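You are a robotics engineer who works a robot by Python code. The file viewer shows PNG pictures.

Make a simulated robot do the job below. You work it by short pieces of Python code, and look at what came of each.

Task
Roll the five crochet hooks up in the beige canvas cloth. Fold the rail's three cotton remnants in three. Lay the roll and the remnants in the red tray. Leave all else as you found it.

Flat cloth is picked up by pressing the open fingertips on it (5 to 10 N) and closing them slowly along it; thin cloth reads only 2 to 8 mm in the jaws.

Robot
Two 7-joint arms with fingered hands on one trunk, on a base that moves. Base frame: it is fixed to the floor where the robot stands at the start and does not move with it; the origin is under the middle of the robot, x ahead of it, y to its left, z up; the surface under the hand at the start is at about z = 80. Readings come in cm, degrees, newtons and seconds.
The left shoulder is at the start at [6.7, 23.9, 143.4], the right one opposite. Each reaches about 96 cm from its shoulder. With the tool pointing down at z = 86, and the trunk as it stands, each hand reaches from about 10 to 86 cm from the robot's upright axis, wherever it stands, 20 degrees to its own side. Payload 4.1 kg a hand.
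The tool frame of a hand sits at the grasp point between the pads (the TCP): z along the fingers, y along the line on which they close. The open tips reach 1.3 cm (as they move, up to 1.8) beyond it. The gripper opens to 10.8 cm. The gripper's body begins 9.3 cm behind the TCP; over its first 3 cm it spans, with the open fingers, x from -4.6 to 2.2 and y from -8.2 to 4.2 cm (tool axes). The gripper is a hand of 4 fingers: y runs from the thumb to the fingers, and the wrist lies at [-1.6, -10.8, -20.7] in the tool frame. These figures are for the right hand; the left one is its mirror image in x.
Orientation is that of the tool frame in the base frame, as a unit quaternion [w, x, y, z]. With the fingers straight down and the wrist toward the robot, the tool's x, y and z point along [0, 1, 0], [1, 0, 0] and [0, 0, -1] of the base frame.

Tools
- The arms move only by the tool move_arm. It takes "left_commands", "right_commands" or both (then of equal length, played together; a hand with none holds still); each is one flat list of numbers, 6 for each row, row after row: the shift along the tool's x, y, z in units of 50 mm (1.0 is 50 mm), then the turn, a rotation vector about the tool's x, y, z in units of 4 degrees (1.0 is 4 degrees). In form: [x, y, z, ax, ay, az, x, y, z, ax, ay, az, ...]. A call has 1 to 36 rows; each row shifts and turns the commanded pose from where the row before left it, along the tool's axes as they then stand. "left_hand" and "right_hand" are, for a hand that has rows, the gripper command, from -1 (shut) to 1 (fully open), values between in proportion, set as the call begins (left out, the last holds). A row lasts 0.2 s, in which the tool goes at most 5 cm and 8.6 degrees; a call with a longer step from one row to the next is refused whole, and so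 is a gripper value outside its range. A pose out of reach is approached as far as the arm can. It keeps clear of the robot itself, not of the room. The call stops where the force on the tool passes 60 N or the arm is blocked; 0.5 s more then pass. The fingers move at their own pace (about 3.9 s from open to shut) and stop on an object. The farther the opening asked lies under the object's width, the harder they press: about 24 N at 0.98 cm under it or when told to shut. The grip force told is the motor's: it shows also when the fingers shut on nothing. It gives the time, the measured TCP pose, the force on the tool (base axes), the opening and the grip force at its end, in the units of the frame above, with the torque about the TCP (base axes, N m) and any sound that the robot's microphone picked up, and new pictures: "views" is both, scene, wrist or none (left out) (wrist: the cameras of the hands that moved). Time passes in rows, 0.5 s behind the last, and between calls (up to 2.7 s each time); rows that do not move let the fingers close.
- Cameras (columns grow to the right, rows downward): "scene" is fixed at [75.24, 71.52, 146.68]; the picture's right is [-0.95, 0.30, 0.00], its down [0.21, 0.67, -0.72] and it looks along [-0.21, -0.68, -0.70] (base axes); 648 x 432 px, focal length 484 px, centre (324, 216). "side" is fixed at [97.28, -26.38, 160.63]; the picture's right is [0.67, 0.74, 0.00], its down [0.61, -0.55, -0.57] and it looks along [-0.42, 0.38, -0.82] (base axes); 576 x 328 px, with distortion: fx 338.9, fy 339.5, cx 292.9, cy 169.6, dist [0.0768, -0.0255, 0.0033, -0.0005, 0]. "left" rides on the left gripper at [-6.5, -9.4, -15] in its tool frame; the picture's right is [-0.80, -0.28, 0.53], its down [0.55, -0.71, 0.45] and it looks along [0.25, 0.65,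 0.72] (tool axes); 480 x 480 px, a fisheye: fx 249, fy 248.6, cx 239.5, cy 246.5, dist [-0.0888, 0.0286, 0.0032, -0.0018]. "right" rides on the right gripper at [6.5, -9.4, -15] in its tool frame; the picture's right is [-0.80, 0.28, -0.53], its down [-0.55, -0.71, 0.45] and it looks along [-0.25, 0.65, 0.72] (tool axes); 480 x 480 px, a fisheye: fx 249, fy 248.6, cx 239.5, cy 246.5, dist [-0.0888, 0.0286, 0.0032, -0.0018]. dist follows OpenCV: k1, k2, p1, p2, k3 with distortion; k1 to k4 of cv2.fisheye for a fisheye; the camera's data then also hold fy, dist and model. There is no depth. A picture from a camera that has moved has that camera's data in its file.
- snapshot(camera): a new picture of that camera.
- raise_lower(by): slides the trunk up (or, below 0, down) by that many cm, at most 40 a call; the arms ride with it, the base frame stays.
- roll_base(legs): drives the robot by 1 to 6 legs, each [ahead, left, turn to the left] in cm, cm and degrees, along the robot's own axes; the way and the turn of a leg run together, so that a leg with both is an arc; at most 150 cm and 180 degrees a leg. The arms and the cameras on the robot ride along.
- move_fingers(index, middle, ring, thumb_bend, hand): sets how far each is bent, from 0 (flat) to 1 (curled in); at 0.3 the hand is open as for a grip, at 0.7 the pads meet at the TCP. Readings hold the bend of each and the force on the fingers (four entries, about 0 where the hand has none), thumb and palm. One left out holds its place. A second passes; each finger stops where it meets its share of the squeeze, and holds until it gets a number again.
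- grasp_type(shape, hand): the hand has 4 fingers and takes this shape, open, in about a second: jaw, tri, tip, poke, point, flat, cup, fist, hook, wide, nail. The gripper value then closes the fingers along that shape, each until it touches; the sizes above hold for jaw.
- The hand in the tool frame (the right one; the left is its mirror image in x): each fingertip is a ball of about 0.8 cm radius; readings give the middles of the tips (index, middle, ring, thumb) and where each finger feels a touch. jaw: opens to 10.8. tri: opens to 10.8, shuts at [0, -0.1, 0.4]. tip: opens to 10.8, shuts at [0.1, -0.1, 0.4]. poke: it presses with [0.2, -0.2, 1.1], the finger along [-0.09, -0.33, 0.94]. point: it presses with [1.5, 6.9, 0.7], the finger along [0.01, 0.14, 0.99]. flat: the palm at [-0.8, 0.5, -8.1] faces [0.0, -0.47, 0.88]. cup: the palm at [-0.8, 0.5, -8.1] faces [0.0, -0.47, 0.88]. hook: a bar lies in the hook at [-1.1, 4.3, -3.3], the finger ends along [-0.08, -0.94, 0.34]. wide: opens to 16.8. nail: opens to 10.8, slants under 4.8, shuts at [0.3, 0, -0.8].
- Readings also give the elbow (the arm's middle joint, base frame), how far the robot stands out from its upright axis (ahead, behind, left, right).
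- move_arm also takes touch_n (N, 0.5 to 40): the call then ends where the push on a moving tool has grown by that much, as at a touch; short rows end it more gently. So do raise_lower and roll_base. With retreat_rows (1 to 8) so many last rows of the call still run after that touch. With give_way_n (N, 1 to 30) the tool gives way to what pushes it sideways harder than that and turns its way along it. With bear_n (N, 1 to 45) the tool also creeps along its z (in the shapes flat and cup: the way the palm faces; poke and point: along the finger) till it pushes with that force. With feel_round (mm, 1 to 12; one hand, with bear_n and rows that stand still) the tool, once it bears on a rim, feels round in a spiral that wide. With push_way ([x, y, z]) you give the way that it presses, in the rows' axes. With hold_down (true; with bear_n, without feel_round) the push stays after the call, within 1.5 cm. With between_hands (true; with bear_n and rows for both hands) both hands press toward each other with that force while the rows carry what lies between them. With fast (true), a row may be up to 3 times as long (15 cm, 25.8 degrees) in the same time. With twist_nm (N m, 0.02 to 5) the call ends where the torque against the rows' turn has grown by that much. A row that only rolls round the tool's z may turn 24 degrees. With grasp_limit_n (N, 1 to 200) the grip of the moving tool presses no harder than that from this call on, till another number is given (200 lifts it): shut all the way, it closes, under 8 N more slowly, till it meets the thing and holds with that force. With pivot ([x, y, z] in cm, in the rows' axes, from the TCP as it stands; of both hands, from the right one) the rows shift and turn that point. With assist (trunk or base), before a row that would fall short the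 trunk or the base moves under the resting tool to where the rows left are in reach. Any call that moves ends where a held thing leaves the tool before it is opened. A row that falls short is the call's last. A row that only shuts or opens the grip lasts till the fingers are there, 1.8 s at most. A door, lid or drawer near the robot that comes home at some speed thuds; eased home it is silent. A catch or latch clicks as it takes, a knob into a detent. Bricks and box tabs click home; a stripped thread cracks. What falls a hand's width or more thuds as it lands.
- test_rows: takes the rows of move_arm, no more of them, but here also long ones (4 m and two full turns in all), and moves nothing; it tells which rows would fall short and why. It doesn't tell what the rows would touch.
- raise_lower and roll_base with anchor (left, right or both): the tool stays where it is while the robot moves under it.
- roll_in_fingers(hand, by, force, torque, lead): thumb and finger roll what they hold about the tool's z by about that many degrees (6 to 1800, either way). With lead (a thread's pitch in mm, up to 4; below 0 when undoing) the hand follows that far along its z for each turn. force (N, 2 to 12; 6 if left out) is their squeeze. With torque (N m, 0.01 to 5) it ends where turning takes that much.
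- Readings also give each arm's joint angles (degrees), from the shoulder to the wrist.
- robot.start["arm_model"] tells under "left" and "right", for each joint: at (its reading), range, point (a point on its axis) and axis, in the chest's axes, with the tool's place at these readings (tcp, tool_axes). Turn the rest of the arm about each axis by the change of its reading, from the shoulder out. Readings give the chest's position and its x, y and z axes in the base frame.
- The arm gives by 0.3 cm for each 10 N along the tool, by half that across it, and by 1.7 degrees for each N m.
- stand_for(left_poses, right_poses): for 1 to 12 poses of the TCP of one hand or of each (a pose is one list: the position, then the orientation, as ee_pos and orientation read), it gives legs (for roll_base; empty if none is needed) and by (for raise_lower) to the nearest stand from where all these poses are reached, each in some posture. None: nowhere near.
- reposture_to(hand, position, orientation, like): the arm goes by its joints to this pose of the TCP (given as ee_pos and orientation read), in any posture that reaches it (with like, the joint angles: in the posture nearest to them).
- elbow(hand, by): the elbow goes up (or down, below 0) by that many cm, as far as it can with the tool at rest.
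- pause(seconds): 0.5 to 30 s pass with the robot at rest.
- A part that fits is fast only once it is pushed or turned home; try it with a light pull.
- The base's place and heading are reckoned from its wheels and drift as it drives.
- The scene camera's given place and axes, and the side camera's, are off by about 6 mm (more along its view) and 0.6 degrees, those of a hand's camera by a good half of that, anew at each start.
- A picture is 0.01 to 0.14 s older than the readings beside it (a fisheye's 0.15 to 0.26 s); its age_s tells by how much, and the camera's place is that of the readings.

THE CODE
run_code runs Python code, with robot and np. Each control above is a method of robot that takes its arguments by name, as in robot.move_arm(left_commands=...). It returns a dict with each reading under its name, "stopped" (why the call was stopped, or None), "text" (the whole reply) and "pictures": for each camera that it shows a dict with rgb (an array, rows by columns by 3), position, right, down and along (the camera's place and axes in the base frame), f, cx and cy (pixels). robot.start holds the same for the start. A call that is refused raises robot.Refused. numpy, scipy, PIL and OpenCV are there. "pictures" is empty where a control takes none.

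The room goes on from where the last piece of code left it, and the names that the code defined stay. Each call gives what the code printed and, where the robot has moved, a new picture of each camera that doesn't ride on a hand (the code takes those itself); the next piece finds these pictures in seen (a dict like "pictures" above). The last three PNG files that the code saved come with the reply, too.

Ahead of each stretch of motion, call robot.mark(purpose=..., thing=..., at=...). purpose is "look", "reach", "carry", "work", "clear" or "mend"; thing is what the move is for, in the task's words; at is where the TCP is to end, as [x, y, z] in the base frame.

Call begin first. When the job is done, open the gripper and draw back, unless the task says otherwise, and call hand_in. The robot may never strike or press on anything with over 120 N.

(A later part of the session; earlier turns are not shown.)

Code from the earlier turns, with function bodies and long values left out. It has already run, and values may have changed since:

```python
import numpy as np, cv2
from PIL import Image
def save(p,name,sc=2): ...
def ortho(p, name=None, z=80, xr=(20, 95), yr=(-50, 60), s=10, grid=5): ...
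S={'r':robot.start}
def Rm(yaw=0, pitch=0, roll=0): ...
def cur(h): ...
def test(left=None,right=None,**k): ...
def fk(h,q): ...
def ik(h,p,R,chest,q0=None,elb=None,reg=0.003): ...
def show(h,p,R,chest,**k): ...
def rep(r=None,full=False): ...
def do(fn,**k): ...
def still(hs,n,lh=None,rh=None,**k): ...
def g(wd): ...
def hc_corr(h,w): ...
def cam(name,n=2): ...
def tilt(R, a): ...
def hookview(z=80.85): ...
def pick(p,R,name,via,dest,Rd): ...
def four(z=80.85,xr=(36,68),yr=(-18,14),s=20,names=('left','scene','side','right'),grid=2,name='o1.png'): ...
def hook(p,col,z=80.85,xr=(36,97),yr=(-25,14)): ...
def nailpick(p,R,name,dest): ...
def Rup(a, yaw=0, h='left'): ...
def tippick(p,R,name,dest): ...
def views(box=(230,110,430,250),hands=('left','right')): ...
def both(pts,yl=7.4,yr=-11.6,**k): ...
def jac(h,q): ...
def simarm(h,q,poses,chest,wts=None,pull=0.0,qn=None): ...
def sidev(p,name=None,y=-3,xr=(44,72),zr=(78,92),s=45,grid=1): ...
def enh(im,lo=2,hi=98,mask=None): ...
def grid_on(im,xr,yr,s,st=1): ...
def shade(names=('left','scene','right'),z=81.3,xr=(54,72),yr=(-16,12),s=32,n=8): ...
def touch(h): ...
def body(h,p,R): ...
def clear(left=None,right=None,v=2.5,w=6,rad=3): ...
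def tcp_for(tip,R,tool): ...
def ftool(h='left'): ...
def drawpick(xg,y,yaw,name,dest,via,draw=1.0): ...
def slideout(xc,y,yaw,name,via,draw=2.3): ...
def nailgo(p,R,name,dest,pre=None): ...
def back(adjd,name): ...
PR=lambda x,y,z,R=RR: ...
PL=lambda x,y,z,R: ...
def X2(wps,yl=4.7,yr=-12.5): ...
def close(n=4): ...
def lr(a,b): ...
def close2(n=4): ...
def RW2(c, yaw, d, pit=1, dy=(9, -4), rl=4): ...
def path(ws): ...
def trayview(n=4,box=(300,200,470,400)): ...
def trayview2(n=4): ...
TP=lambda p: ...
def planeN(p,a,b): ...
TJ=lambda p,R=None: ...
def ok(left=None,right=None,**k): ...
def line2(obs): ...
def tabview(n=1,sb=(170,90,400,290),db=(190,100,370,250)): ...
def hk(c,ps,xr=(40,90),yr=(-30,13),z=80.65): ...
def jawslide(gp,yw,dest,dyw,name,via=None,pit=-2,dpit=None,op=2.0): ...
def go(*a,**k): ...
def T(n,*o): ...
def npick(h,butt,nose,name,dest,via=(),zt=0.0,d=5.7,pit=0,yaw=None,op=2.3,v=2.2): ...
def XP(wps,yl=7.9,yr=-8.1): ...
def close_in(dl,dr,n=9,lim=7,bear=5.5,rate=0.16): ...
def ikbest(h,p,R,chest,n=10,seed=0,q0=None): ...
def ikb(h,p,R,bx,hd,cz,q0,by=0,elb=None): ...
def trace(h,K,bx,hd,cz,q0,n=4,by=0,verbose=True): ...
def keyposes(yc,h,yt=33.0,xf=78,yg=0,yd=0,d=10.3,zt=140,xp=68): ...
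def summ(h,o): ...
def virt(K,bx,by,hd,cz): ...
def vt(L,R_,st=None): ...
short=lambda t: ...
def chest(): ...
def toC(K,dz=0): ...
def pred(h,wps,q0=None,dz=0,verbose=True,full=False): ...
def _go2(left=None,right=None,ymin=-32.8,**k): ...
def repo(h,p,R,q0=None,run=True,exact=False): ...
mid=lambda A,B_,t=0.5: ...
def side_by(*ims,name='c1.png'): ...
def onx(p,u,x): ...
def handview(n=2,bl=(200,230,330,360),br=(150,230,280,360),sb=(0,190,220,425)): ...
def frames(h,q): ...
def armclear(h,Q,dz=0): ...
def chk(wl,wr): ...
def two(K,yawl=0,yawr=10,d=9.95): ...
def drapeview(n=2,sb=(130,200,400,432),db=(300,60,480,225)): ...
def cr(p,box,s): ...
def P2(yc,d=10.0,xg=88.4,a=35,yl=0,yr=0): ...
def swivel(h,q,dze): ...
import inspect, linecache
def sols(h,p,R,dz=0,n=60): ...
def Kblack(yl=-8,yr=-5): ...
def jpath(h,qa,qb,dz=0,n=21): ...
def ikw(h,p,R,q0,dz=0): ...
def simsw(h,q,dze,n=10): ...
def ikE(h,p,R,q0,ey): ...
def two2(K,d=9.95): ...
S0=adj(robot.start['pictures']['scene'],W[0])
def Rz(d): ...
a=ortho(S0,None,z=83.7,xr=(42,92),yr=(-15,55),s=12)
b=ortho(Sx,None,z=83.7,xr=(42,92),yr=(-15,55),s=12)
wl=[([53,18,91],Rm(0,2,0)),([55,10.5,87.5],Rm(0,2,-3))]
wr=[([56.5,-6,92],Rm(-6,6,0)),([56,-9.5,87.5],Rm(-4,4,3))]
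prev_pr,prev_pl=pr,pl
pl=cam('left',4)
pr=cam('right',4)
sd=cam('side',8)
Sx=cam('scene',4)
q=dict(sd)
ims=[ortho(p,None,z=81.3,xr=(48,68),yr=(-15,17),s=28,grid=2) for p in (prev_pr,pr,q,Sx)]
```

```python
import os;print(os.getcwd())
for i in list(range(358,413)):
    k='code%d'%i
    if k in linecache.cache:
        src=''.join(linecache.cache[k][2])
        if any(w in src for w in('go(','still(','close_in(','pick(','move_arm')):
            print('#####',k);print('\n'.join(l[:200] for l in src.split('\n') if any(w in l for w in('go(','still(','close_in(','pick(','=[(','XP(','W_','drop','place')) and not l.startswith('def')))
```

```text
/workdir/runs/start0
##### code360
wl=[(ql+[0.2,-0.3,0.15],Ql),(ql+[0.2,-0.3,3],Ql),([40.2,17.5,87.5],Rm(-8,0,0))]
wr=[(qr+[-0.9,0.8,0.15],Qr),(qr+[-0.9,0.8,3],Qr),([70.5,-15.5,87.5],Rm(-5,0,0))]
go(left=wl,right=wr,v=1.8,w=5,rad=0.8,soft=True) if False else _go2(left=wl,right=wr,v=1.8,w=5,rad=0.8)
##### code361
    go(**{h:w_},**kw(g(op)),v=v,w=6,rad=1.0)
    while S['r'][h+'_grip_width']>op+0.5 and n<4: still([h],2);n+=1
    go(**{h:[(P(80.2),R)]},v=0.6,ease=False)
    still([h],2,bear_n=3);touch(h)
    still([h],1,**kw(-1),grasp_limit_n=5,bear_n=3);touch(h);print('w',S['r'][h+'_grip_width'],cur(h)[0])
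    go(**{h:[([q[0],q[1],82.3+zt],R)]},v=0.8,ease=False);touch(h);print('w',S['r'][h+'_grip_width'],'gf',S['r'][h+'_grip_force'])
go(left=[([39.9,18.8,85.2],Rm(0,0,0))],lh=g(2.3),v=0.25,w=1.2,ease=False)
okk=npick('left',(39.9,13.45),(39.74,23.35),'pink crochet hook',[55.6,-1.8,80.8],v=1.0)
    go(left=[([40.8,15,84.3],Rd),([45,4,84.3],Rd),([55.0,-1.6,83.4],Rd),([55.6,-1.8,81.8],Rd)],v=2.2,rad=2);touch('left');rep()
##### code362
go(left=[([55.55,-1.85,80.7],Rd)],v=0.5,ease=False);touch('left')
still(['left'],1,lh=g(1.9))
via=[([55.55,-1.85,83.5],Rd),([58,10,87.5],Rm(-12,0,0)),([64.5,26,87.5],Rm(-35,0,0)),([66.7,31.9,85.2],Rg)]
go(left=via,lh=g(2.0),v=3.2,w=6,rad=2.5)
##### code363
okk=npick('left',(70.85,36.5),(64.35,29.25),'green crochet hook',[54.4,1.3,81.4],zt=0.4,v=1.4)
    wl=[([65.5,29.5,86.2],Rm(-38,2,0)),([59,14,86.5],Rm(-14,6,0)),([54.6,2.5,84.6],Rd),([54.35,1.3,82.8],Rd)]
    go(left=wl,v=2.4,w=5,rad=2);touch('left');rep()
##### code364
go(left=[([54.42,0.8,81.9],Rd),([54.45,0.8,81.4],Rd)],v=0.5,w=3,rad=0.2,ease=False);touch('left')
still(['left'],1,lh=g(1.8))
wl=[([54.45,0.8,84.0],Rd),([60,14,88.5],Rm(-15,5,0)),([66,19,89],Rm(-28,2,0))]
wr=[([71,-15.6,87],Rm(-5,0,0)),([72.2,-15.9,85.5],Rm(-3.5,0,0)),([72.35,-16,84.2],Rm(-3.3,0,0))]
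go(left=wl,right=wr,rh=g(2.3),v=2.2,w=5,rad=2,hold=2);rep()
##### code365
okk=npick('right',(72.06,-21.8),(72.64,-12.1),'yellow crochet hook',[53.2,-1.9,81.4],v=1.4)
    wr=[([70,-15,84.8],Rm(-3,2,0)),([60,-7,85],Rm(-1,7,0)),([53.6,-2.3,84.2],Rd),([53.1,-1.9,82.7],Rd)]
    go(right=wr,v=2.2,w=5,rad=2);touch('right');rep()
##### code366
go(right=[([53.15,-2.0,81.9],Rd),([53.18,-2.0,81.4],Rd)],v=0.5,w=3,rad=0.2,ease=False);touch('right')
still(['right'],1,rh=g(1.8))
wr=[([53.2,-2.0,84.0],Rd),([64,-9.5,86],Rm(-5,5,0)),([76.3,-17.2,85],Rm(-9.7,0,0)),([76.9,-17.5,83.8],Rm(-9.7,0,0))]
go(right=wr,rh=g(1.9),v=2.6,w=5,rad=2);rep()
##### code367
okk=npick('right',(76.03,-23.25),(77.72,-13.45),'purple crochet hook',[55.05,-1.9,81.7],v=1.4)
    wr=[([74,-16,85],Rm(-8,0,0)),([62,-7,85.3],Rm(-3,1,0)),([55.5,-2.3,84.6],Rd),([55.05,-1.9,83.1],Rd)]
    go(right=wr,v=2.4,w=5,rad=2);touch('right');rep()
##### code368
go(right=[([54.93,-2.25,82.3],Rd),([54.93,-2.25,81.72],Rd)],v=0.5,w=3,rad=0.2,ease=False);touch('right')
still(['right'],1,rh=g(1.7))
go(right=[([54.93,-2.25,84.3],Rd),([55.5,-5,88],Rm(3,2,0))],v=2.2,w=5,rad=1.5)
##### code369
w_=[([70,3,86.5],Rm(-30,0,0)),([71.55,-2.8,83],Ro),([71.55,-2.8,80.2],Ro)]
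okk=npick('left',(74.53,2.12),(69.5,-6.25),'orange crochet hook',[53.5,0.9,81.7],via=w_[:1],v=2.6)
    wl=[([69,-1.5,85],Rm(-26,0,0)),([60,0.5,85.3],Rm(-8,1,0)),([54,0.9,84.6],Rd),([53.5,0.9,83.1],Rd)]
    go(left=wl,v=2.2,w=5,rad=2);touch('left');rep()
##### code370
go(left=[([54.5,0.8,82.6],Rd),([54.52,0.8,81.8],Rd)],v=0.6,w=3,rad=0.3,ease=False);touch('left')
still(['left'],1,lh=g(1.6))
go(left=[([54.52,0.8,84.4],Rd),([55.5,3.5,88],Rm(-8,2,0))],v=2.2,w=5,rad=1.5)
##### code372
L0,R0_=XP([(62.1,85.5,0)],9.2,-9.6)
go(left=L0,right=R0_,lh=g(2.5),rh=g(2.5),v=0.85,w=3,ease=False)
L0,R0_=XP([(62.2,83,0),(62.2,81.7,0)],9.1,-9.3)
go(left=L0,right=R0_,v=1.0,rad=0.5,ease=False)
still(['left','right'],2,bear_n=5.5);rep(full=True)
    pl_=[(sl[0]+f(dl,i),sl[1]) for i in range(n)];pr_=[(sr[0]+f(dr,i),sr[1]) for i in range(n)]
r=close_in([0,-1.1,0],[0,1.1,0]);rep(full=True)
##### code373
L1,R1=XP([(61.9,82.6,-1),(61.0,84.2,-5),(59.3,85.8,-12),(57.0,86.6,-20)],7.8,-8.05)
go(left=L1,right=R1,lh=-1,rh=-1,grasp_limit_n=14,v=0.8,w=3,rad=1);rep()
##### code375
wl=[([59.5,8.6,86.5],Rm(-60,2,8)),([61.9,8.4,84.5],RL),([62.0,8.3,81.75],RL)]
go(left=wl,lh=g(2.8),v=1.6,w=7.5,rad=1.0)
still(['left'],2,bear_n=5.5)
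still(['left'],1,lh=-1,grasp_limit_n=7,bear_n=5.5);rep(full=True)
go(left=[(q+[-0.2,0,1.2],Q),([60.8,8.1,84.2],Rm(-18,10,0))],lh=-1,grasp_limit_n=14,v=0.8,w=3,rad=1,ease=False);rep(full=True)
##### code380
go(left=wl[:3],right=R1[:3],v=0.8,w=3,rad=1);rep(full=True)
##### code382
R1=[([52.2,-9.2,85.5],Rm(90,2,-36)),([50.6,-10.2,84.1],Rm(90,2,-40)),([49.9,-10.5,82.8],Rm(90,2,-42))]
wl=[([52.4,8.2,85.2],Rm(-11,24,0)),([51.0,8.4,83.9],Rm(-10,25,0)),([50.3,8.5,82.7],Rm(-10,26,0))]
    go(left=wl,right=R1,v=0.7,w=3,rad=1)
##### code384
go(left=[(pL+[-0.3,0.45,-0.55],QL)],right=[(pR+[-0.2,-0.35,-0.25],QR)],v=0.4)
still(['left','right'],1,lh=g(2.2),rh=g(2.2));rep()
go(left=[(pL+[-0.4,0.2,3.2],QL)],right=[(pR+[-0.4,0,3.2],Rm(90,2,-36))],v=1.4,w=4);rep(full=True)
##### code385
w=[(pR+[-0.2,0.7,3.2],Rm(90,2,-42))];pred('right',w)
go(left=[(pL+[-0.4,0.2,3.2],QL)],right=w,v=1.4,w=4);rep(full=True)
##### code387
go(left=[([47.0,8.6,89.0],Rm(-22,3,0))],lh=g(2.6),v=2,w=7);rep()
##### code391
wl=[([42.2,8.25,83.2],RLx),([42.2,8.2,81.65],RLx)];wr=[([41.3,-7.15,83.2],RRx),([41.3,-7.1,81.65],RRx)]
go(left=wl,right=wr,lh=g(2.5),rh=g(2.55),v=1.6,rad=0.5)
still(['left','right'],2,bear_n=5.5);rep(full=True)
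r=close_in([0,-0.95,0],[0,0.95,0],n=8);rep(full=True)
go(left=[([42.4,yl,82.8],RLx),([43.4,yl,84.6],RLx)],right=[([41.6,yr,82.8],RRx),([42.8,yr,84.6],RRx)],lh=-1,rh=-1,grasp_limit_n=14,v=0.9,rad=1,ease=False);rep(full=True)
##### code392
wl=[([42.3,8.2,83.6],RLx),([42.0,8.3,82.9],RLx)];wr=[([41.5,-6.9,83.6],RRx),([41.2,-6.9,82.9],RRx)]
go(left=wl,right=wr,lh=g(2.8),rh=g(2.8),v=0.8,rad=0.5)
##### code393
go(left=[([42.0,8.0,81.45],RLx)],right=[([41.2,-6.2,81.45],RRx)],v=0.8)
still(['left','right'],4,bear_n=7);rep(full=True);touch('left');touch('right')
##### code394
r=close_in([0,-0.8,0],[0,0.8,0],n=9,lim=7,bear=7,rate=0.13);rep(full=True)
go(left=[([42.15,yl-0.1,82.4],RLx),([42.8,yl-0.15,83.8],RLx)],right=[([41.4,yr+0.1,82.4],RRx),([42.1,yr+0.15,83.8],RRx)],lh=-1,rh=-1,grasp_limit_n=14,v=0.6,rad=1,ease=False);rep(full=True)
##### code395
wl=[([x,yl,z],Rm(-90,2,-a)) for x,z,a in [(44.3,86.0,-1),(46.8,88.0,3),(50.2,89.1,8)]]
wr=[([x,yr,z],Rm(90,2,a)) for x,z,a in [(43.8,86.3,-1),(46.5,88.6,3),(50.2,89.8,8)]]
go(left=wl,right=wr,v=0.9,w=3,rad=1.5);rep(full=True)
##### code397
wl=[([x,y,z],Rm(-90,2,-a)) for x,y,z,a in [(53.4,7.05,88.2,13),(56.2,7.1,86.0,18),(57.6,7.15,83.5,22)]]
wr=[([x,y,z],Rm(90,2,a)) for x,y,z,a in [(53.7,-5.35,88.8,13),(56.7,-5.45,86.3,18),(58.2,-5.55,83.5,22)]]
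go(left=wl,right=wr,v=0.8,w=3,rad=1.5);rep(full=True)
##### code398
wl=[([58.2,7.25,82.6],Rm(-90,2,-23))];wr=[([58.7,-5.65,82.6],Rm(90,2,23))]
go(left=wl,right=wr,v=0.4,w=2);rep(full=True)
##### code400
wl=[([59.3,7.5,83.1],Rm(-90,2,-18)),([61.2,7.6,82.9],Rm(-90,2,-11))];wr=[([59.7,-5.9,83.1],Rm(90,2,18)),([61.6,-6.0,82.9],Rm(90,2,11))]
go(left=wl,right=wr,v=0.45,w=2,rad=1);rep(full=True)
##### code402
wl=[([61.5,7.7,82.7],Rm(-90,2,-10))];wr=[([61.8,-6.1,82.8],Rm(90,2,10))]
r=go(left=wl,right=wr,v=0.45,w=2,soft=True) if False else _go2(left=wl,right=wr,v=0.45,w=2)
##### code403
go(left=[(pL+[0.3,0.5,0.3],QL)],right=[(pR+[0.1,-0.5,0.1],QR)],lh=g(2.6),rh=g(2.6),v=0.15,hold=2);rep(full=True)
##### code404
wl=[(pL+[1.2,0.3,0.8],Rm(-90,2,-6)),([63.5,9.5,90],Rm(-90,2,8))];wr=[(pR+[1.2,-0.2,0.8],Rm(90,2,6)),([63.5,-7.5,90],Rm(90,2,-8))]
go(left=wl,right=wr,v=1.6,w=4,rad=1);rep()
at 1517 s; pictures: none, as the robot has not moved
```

View /workdir/runs/start0/o1.png

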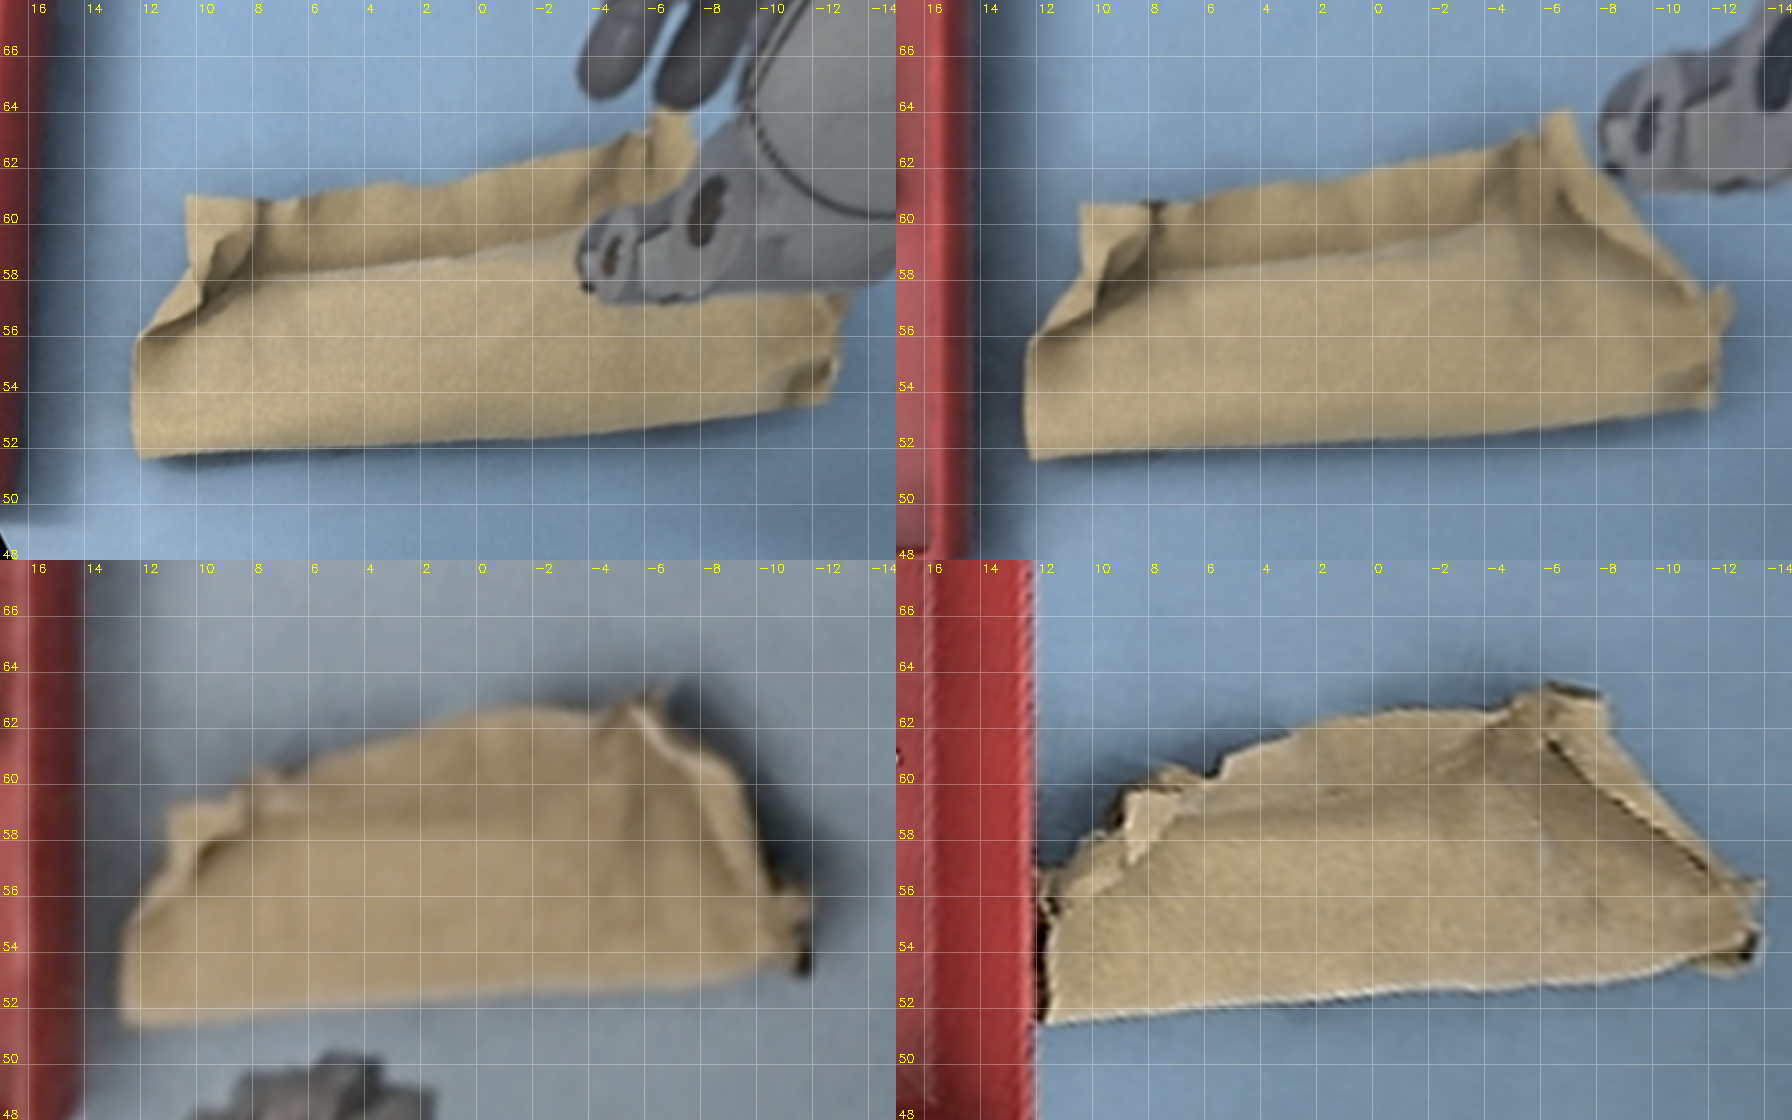

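```python
GL=np.array([54.45,10.4]);GR=np.array([55.7,-10.1])
RLe=Rm(9,1,-5);RRe=Rm(-10,1,6)
def P3(G,z): return [G[0],G[1],z]
Q,E,Wr=pred('right',[([56.5,-5,91],Rm(-14,3,3)),(P3(GR,86),RRe),(P3(GR,81.5),RRe)],full=True)
qa=pred('right',[([56.5,-2,89],Rm(-12,3,3))])
o,E=simsw('right',qa,-2,n=4);print(E.round(1).tolist())
for q in (o[1],o[2]):
    pred('right',[(P3(GR,86),RRe),(P3(GR,81.5),RRe)],q0=q)
clear([([53,18,91],Rm(4,2,-3)),(P3(GL,86),RLe)],[([56.5,-5,91],Rm(-14,3,3)),(P3(GR,86),RRe)])
```

```text
right q [ -4.  21. -47. 108. -23. -70.  74.] qmin [  -4.    8.  -52.  108.  -30. -103.   63.] qmax [  9.  21. -47. 119. -22. -70.  74.] elbow [ 20.5 -35.7 101.4] y -35.8 -25.4 zmin 100.2 wrist y -11.9 -1.0 zmin 101.7
right q [  4.  10. -52. 110. -28. -89.  71.] qmin [   4.    7.  -53.  110.  -30. -103.   63.] qmax [  9.  10. -52. 119. -28. -89.  71.] elbow [ 24.8 -27.9 100.1] y -27.9 -25.2 zmin 100.1 wrist y -2.1 -0.6 zmin 109.0
[[24.8, -27.9, 100.1], [21.1, -24.4, 99.6], [20.4, -23.6, 99.6], [20.4, -23.6, 99.6], [20.4, -23.6, 99.6]]
right q [ -8.  15. -40. 107. -25. -68.  65.] qmin [ -8.   5. -45. 107. -32. -84.  62.] qmax [ -2.  15. -40. 114. -24. -68.  65.] elbow [ 17.3 -32.1 100.5] y -32.2 -25.3 zmin 99.6 wrist y -11.9 -3.3 zmin 101.7
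right q [ -9.  13. -39. 107. -25. -67.  63.] qmin [ -9.   4. -44. 107. -33. -83.  60.] qmax [ -3.  13. -39. 114. -24. -67.  63.] elbow [ 16.7 -31.3 100.4] y -31.3 -24.5 zmin 99.6 wrist y -11.9 -3.3 zmin 101.7
clear [13.6 11.8 10.   8.2  6.5  5.2  4.5  4.   3.3  2.6  2.3]
at 1517 s; pictures: none, as the robot has not moved
```

```python
robot.mark(purpose='reach',thing='roll',at=[54.45,10.4,81.45])
do('grasp_type',shape='tip',hand='left');do('grasp_type',shape='tip',hand='right')
wl=[([52,21,91],Rm(3,2,-2)),([54.3,16,89.5],Rm(7,1,-4))];wr=[([56.8,-1.5,92.5],Rm(-12,4,1)),([56.2,-4,88.5],Rm(-12,2,4))]
chk(wl,wr);clear(wl,wr)
go(left=wl,right=wr,lh=g(6.8),rh=g(7.0),v=2.0,w=5,rad=3,ymin=-31);rep()
r=do('elbow',hand='right',by=-3.0);rep(full=True)
wl=[(P3(GL,86),RLe)];wr=[(P3(GR,86),RRe)]
chk(wl+[(P3(GL,81.5),RLe)],wr+[(P3(GR,81.5),RRe)])
pl=cam('left',3);pr=cam('right',3);save(np.hstack([pl['rgb'],pr['rgb']]),'l.png',2)
```

```text
left q [ -5.   9. -36. 119. -14. -76.  37.] qmin [-12.   9. -36. 119. -14. -76.  28.] qmax [ -5.  28. -25. 133.   4. -74.  37.] elbow [12.3 27.7 99.8] y 27.7 39.3 zmin 99.8 wrist y 17.7 31.3 zmin 109.8
   arm clearance (np.float64(19.5), 'table', array([ 26.,  20., 102.]))
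right q [  2.  13. -50. 113. -26. -87.  71.] qmin [   2.    7.  -53.  113.  -30. -103.   63.] qmax [  9.  13. -50. 119. -26. -87.  71.] elbow [ 23.8 -29.7 100.3] y -29.7 -24.9 zmin 100.2 wrist y -4.6 -0.4 zmin 108.7
   arm clearance (np.float64(3.8), 'wall', array([ 26., -31., 101.]))
every row is in reach
clear [13.4 11.1  8.9  6.7  4.7  3.   1.8  1.3]
t 1522.6 stopped: None | base [9.9, -1.28, 7.3] chest [10.13, -1.31, 137.98] out [52.0, 29.0, 38.0, 38.0]
  left [54.3  16.11 89.37] F [1.0, 2.2, -1.2] w 7.0 gf 0.1 ff [0.1, 0.1, 0.0, 0.1, 0.1, 0.0] elb [12.8, 29.7, 100.2] q [-3.6, 12.7, -38.3, 119.3, -13.3, -76.8, 40.6]
  right [56.31 -3.98 88.45] F [2.4, -0.1, -0.7] w 7.33 gf 0.0 ff [0.0, 0.1, 0.0, 0.0, 0.1, 0.0] elb [24.6, -30.4, 100.4] q [2.8, 13.9, -52.1, 112.8, -26.0, -88.5, 73.1]
t 1523.5 stopped: None | base [9.9, -1.28, 7.3] chest [10.12, -1.31, 138.01] out [52.0, 29.0, 38.0, 35.0]
  left [54.3  16.11 89.38] F [0.9, 2.0, -1.9] w 7.0 gf 0.0 ff [0.1, 0.0, 0.0, 0.1, 0.0, 0.0] elb [12.8, 29.7, 100.2] q [-3.6, 12.7, -38.3, 119.2, -13.3, -76.8, 40.6]
     tips [[58.37, 16.53, 89.01], [53.65, 17.42, 94.38], [53.06, 19.11, 95.21], [50.07, 16.03, 88.98]] tool [[-0.03, 4.09, 0.43], [1.04, -0.43, -5.09], [2.73, -0.8, -6.03], [0.44, -4.22, 0.32]] [0.45, 0.93, 0.95, 0.43]
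  right [56.31 -3.96 88.45] F [2.0, -2.3, -0.9] w 7.33 gf 0.0 ff [0.1, 0.0, 0.0, 0.0, 0.0, 0.0] elb [21.9, -27.9, 99.9] q [-0.8, 9.4, -47.6, 112.0, -29.1, -85.7, 67.1]
     tips [[60.56, -4.85, 88.14], [55.51, -5.03, 93.37], [54.59, -6.86, 94.19], [52.01, -3.48, 87.93]] tool [[0.01, 4.33, 0.48], [-0.88, -0.36, -5.01], [-2.81, -0.84, -5.98], [-0.47, -4.32, 0.32]] [0.43, 0.93, 0.95, 0.42]
left q [ -5.   7. -42. 103. -23. -64.  49.] qmin [ -5.   7. -42. 103. -23. -76.  41.] qmax [ -4.  12. -39. 118. -15. -64.  49.] elbow [12.2 25.4 99.7] y 25.4 29.0 zmin 99.7 wrist y 12.0 16.8 zmin 101.8
   arm clearance (np.float64(13.5), 'tray', array([ 43.,  12., 102.]))
right q [ -6.  18. -44. 108. -24. -69.  70.] qmin [ -6.  11. -47. 108. -28. -84.  67.] qmax [ -2.  18. -44. 114. -23. -69.  70.] elbow [ 18.9 -34.1 101. ] y -34.1 -28.9 zmin 100.0 wrist y -11.9 -5.6 zmin 101.7
   arm clearance (np.float64(-0.9), 'wall', array([ 21., -36., 101.]))
every row is in reach
at 1523 s; pictures: scene, side, l.png
```

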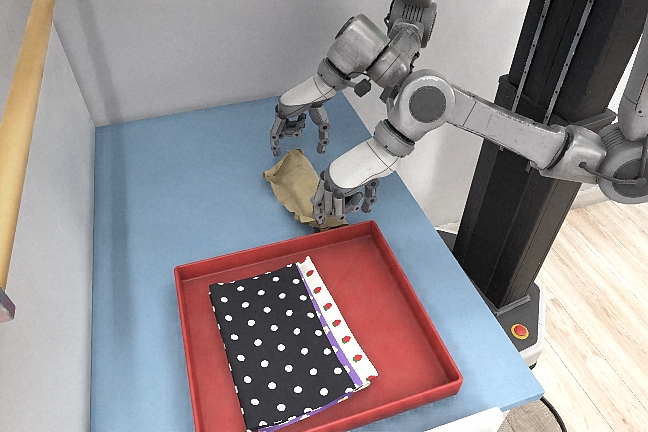

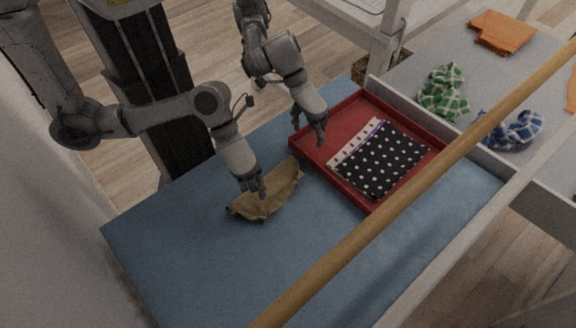

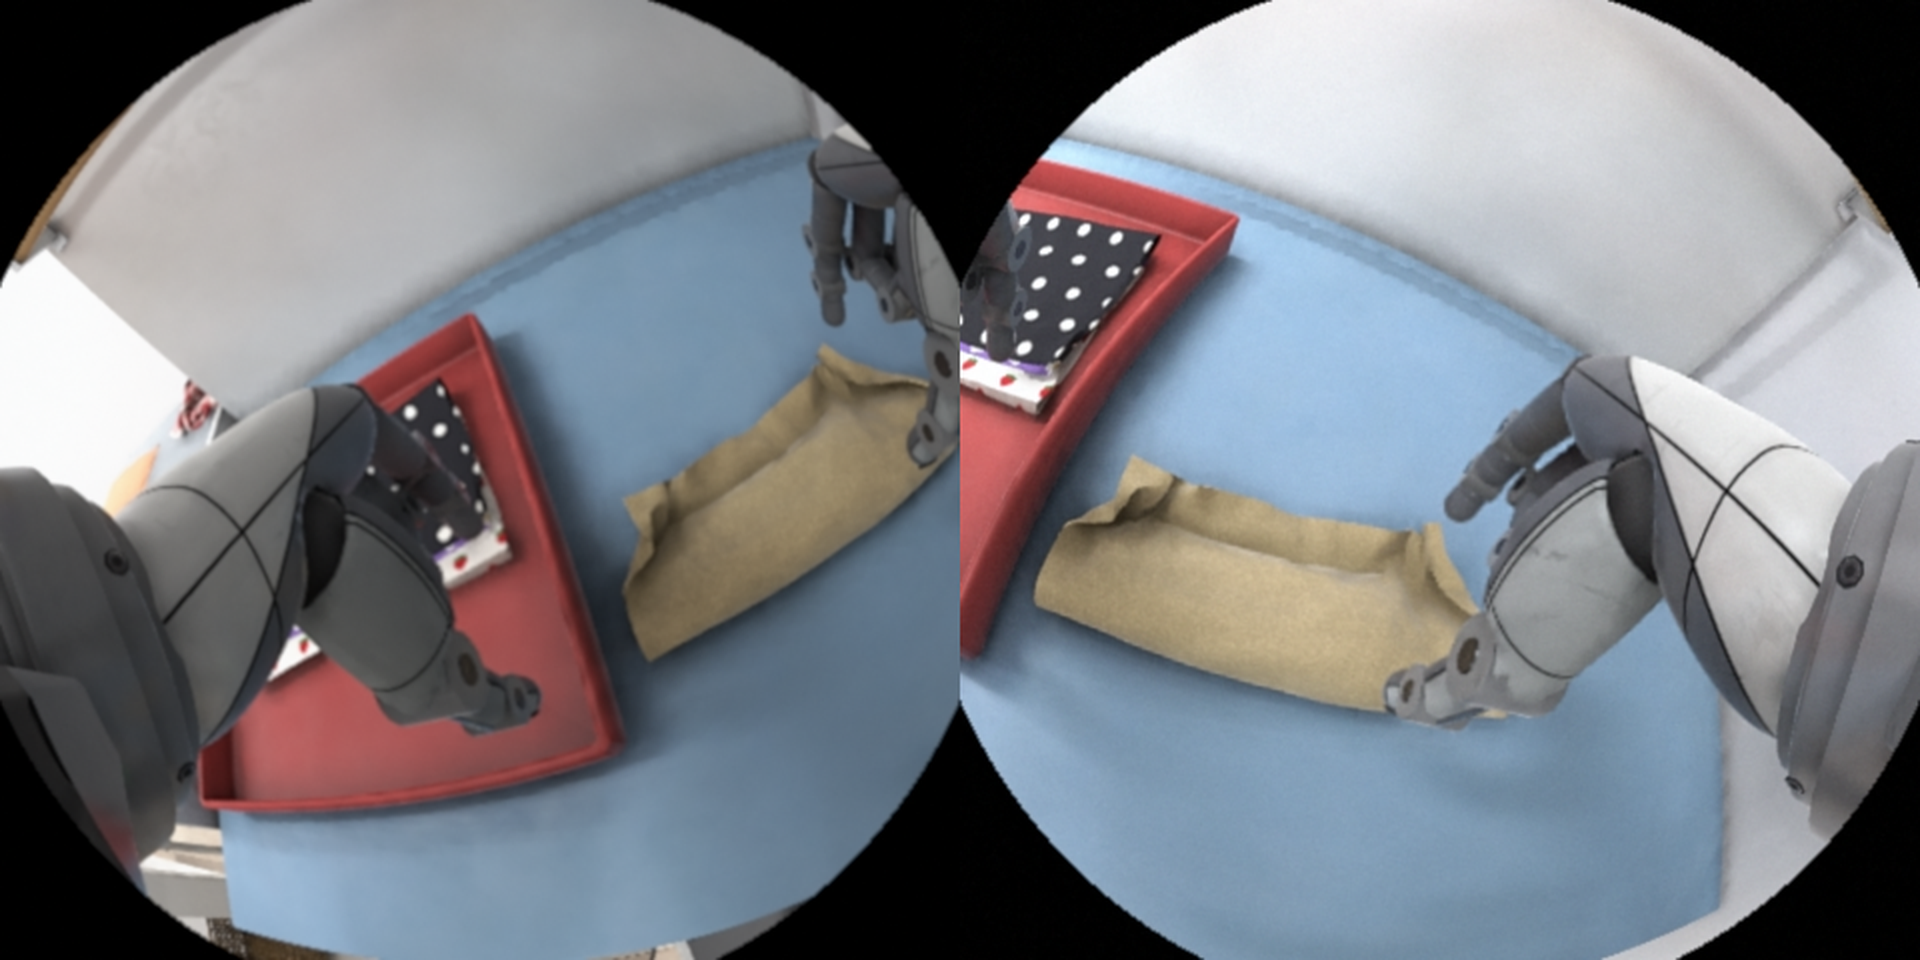

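```python
def minclear(pl_,Rl,pr_,Rr): return min(np.linalg.norm(p-q)-r1-r2 for p,r1 in body('left',pl_,Rl) for q,r2 in body('right',pr_,Rr))
for yaw in(-25,-15,-5,5,15):
    o=[]
    for roll in(-8,-4,0,4):
        R_=Rm(yaw,1,roll);Q,E,Wr=pred('right',[(P3(GR,86),R_),(P3(GR,81.5),R_)],verbose=False,full=True)
        o.append('%.1f/%.1f/%.1f'%(E[:,1].min(),minclear(P3(GL,81.5),Rm(9,1,-5),P3(GR,81.5),R_),minclear(P3(GL,81.5),Rm(0,1,-9),P3(GR,81.5),R_)))
    print(yaw,o)
```

```text
-25 ['-27.7/0.3/2.4', '-27.9/0.2/2.6', '-28.7/0.4/2.9', '-29.5/0.8/3.4']
-15 ['-29.9/-0.7/1.9', '-30.7/-0.2/2.4', '-31.5/0.4/3.1', '-32.3/1.2/3.9']
-5 ['-32.7/-0.3/2.4', '-33.5/0.5/3.2', '-34.3/1.4/4.1', '-35.1/2.4/5.1']
5 ['-35.5/1.2/3.8', '-36.3/2.1/4.7', '-37.1/3.1/5.6', '-37.9/4.1/6.6']
15 ['-38.2/3.3/5.7', '-39.0/4.1/6.5', '-39.7/5.0/7.5', '-40.5/5.9/8.4']
at 1523 s; pictures: none, as the robot has not moved
```

```python
GL=np.array([54.5,10.4]);GR=np.array([55.7,-10.0])
RLe=Rm(7,1,-7);RRe=Rm(-16,1,3)
wl=[(P3(GL,86.3)+np.array([0,0.4,0]),RLe),(P3(GL,83.6),RLe)];wr=[(P3(GR,86.3)+np.array([0,0.3,0]),RRe),(P3(GR,83.6),RRe)]
chk(wl,wr);clear(wl,wr)
go(left=wl,right=wr,v=1.3,w=4,rad=1.5,ymin=-32.2);rep(full=True)
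pl=cam('left',4);pr=cam('right',4);sd=cam('side',6);Sx=cam('scene',3)
q=dict(sd);q['rgb']=np.clip((sd['rgb']/255.)**0.7*330,0,255).astype(np.uint8)
def tips(h): 
    p,R=cur(h);return [p+R.apply(t) for t in np.array(S['r'][h+'_fingertips'])[[0,3]]]
def om(p,z=81.0,xr=(48,66),yr=(-16,17),s=26):
    im=ortho(p,None,z=z,xr=xr,yr=yr,s=s,grid=2)
    for h in('left','right'):
        for t in tips(h): cv2.circle(im,(int((yr[1]-t[1])*s),int((xr[1]-t[0])*s)),int(0.8*s),(0,255,0),1)
    return im
ims=[om(p) for p in (pl,pr,q,Sx)]
Image.fromarray(np.vstack([np.hstack(ims[:2]),np.hstack(ims[2:])])).save('o1.png')
save(np.hstack([pl['rgb'],pr['rgb']]),'l.png',2)
```

```text
left q [ -5.   8. -42. 107. -19. -66.  46.] qmin [ -5.   8. -42. 107. -19. -76.  41.] qmax [ -4.  12. -39. 118. -14. -66.  46.] elbow [12.2 26.2 99.8] y 26.2 29.2 zmin 99.8 wrist y 13.1 17.0 zmin 103.8
   arm clearance (np.float64(15.2), 'tray', array([ 40.,   8., 101.]))
right q [ -5.  14. -44. 109. -27. -79.  71.] qmin [ -5.  10. -47. 109. -29. -85.  67.] qmax [ -1.  14. -44. 113. -27. -79.  71.] elbow [ 19.4 -31.8 100.4] y -31.8 -28.5 zmin 99.9 wrist y -9.5 -5.3 zmin 104.0
   arm clearance (np.float64(1.5), 'wall', array([ 22., -34., 101.]))
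every row is in reach
clear [1.4 1.6 1.7 1.8 1.7]
t 1525.5 stopped: None | base [9.9, -1.28, 7.3] chest [10.1, -1.36, 137.93] out [52.0, 29.0, 38.0, 40.0]
  left [54.52 10.31 83.58] F [1.9, -0.6, 1.3] w 7.0 gf 0.1 ff [0.0, 0.1, 0.1, 0.1, 0.0, 0.0] elb [13.8, 29.6, 100.1] q [-1.8, 12.9, -47.0, 107.8, -18.0, -67.5, 54.3]
     tips [[58.59, 10.76, 83.24], [53.78, 11.87, 88.5], [53.17, 13.6, 89.22], [50.29, 10.16, 83.12]] tool [[-0.03, 4.09, 0.43], [1.04, -0.43, -5.09], [2.73, -0.8, -6.03], [0.44, -4.22, 0.32]] [0.45, 0.93, 0.95, 0.43]
  right [ 55.68 -10.04  83.54] F [1.2, 0.0, 0.0] w 7.33 gf 0.0 ff [0.1, 0.0, 0.1, 0.1, 0.1, 0.0] elb [19.8, -32.6, 100.5] q [-4.8, 15.9, -45.2, 109.7, -27.1, -79.0, 72.5]
     tips [[59.86, -11.2, 83.14], [54.92, -11.04, 88.48], [53.9, -12.81, 89.33], [51.41, -9.29, 83.11]] tool [[0.01, 4.33, 0.48], [-0.88, -0.36, -5.01], [-2.81, -0.84, -5.98], [-0.47, -4.32, 0.32]] [0.43, 0.93, 0.95, 0.42]
at 1525 s; pictures: scene, side, o1.png, l.png
```

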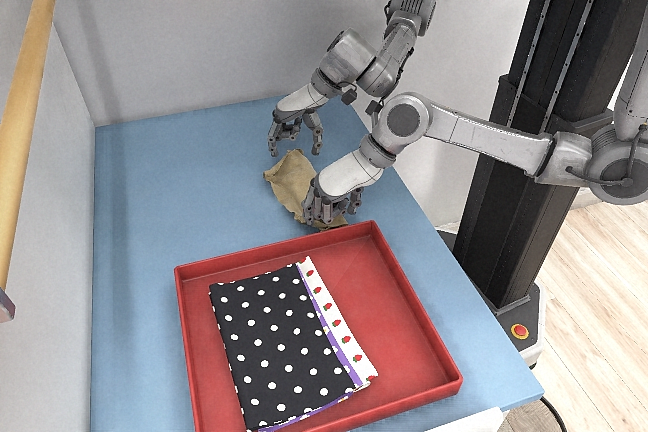

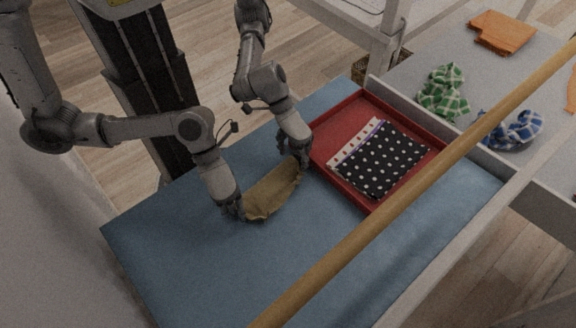

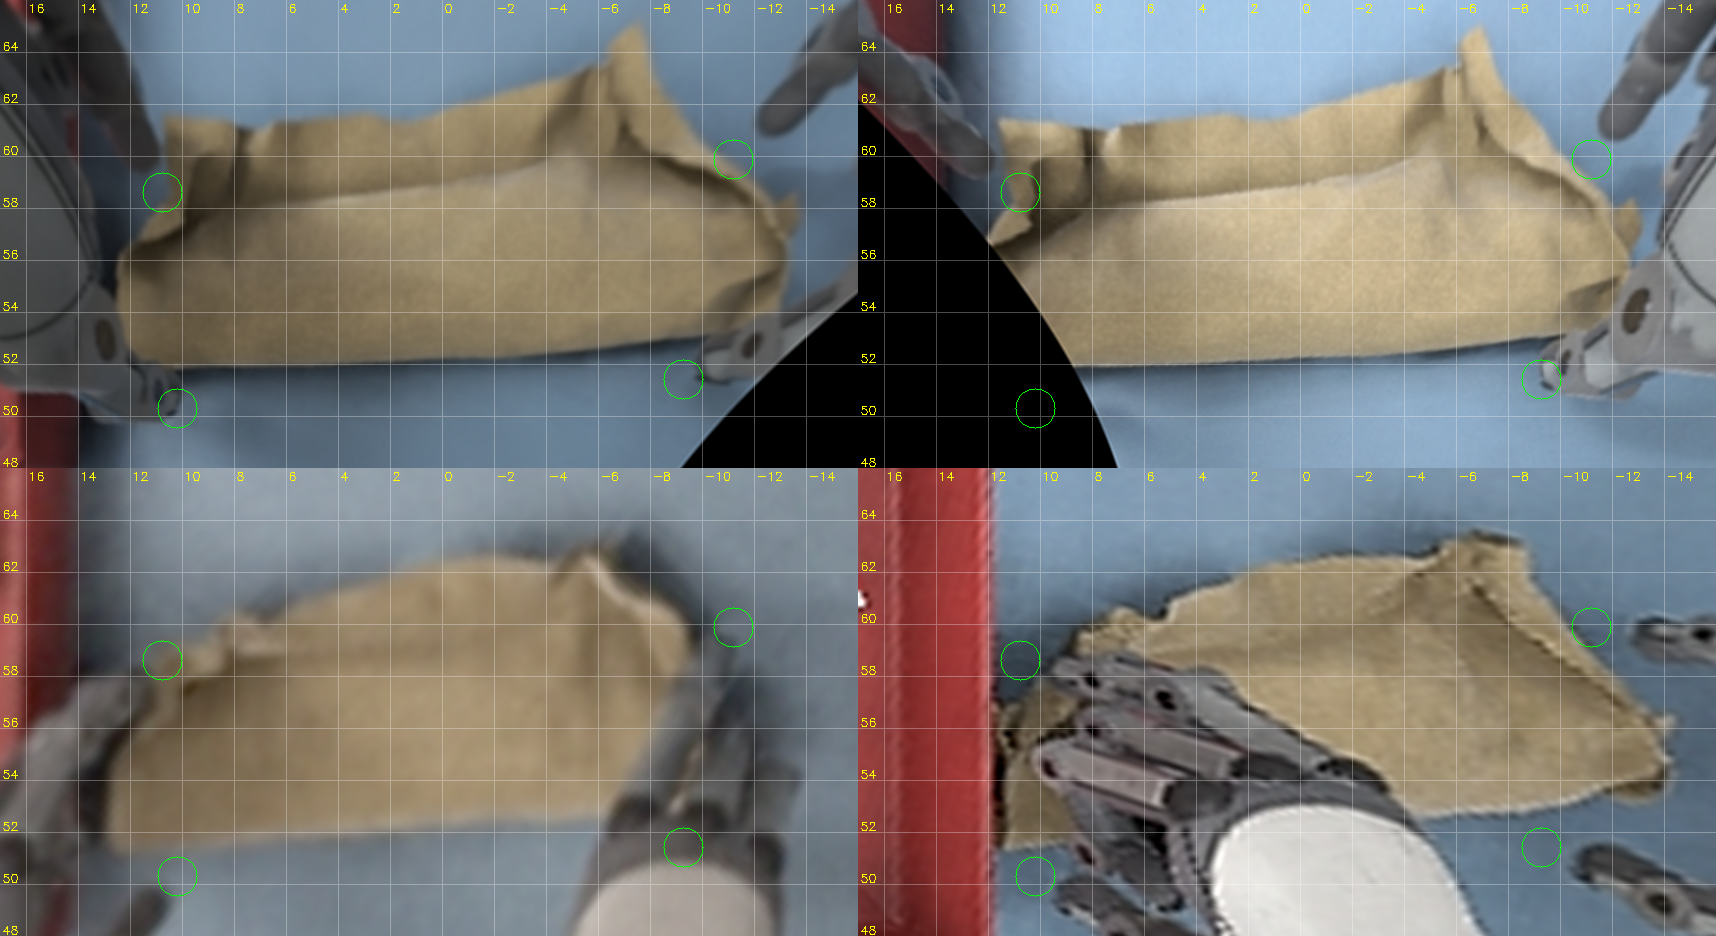

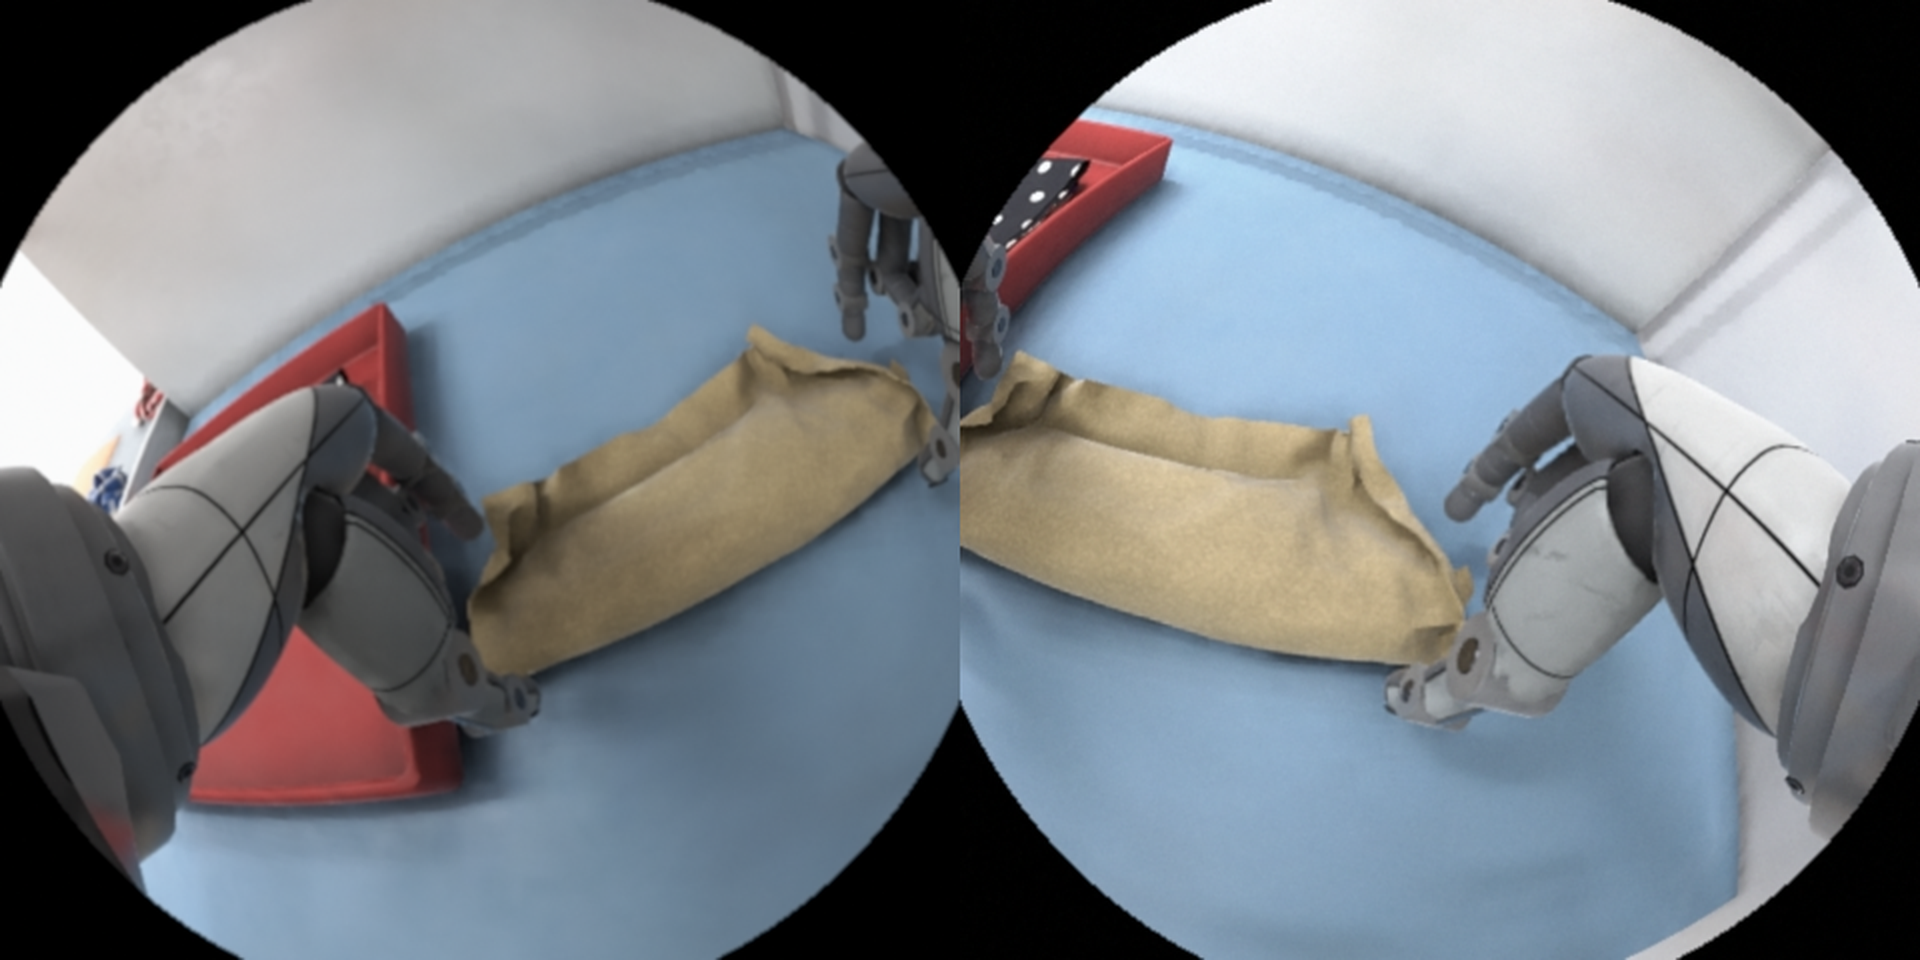

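```python
GL=np.array([54.65,10.65]);GR=np.array([55.7,-10.0])
r=go(left=[(P3(GL,83.0),RLe),(P3(GL,81.38),RLe)],right=[(P3(GR,83.0),RRe),(P3(GR,81.38),RRe)],v=0.45,rad=0.3,ease=False,touch_n=6,ymin=-33)
rep(full=True)
GL=np.array([54.45,10.45])
r=go(left=[(P3(GL,81.38),RLe)],right=[(P3(GR+[-0.15,-0.05],81.38),RRe)],lh=g(3.0),rh=g(3.0),v=0.04,ease=False,grasp_limit_n=6,touch_n=8,ymin=-33)
rep(full=True);touch('left');touch('right')
def endview(n=3):
    pl=cam('left',n);pr=cam('right',n);Sx=cam('scene',n);sd=cam('side',n+2)
    save(np.hstack([pl['rgb'][130:400],pr['rgb'][130:400]]),'l.png',2)
    q=dict(sd);q['rgb']=np.clip((sd['rgb']/255.)**0.7*330,0,255).astype(np.uint8)
    side_by(cr(pl,(215,235,315,355),7),cr(pr,(180,235,280,355),7),name='c1.png')
    side_by(cr(Sx,(250,125,370,240),7),cr(q,(210,135,325,230),8),name='c2.png');return pl,pr,sd,Sx
pl,pr,sd,Sx=endview()
```

```text
> left_touch: [-, -, [3.3, 2.61, -3.09], -]
t 1527.0 stopped: None | base [9.9, -1.28, 7.3] chest [10.1, -1.36, 137.94] out [52.0, 29.0, 38.0, 39.0]
  left [54.65 10.72 81.49] F [0.7, 0.2, 0.2] w 7.0 gf 0.1 ff [0.0, 0.1, 0.9, 0.0, 0.0, 0.0] elb [13.6, 29.9, 100.1] q [-2.1, 13.3, -46.5, 104.5, -17.5, -63.5, 54.7]
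     tips [[58.73, 11.13, 81.12], [53.95, 12.32, 86.4], [53.36, 14.06, 87.11], [50.42, 10.6, 81.06]] tool [[-0.03, 4.09, 0.43], [1.04, -0.43, -5.09], [2.73, -0.8, -6.03], [0.44, -4.22, 0.32]] [0.45, 0.93, 0.95, 0.43]
  right [55.69 -9.9  81.42] F [1.4, -2.5, 2.0] w 7.33 gf 0.2 ff [0.0, 0.1, 0.1, 0.1, 0.0, 0.0] elb [19.7, -32.3, 100.4] q [-4.9, 15.4, -45.4, 105.9, -28.0, -76.3, 74.0]
     tips [[59.87, -11.06, 81.02], [54.95, -10.86, 86.37], [53.93, -12.62, 87.24], [51.42, -9.15, 81.0]] tool [[0.01, 4.33, 0.48], [-0.88, -0.36, -5.01], [-2.81, -0.84, -5.98], [-0.47, -4.32, 0.32]] [0.43, 0.93, 0.95, 0.42]
   > left_touch: [-, -, [3.3, 2.45, -2.98], -]
t 1530.1 stopped: None | base [9.9, -1.28, 7.3] chest [10.04, -1.35, 137.94] out [50.0, 29.0, 37.0, 40.0]
  left [54.47 10.44 81.38] F [-0.1, 1.0, 3.2] w 2.31 gf 0.6 ff [0.0, 0.1, 4.4, 0.0, 0.0, 0.1] elb [13.4, 29.3, 100.0] q [-2.4, 12.5, -46.9, 103.9, -19.5, -63.8, 55.3]
     tips [[55.8, 10.46, 80.97], [53.72, 11.88, 86.51], [53.11, 13.68, 87.2], [52.09, 10.2, 81.02]] tool [[-0.11, 1.31, 0.45], [0.93, -0.44, -5.28], [2.71, -0.79, -6.19], [0.11, -2.4, 0.3]] [0.66, 0.94, 0.97, 0.58]
  right [ 55.53 -10.1   81.42] F [1.6, -1.7, -0.3] w 1.43 gf 0.2 ff [0.0, 0.1, 0.1, 0.1, 0.0, 0.0] elb [19.5, -32.5, 100.4] q [-5.2, 15.6, -45.3, 106.1, -28.0, -76.1, 73.9]
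     tips [[56.61, -10.29, 80.93], [54.76, -11.09, 86.65], [53.94, -12.69, 87.34], [53.62, -9.6, 81.05]] tool [[0.09, 1.08, 0.51], [-0.9, -0.38, -5.29], [-2.63, -0.71, -6.07], [-0.06, -1.98, 0.33]] [0.66, 0.94, 0.96, 0.62]
left touch [('ring', [56.36, 14.34, 84.02])] [0.0, 0.1, 4.4, 0.0, 0.0, 0.1]
right touch [] [0.0, 0.1, 0.1, 0.1, 0.0, 0.0]
at 1530 s; pictures: scene, side, c1.png, t.png, c2.png
```

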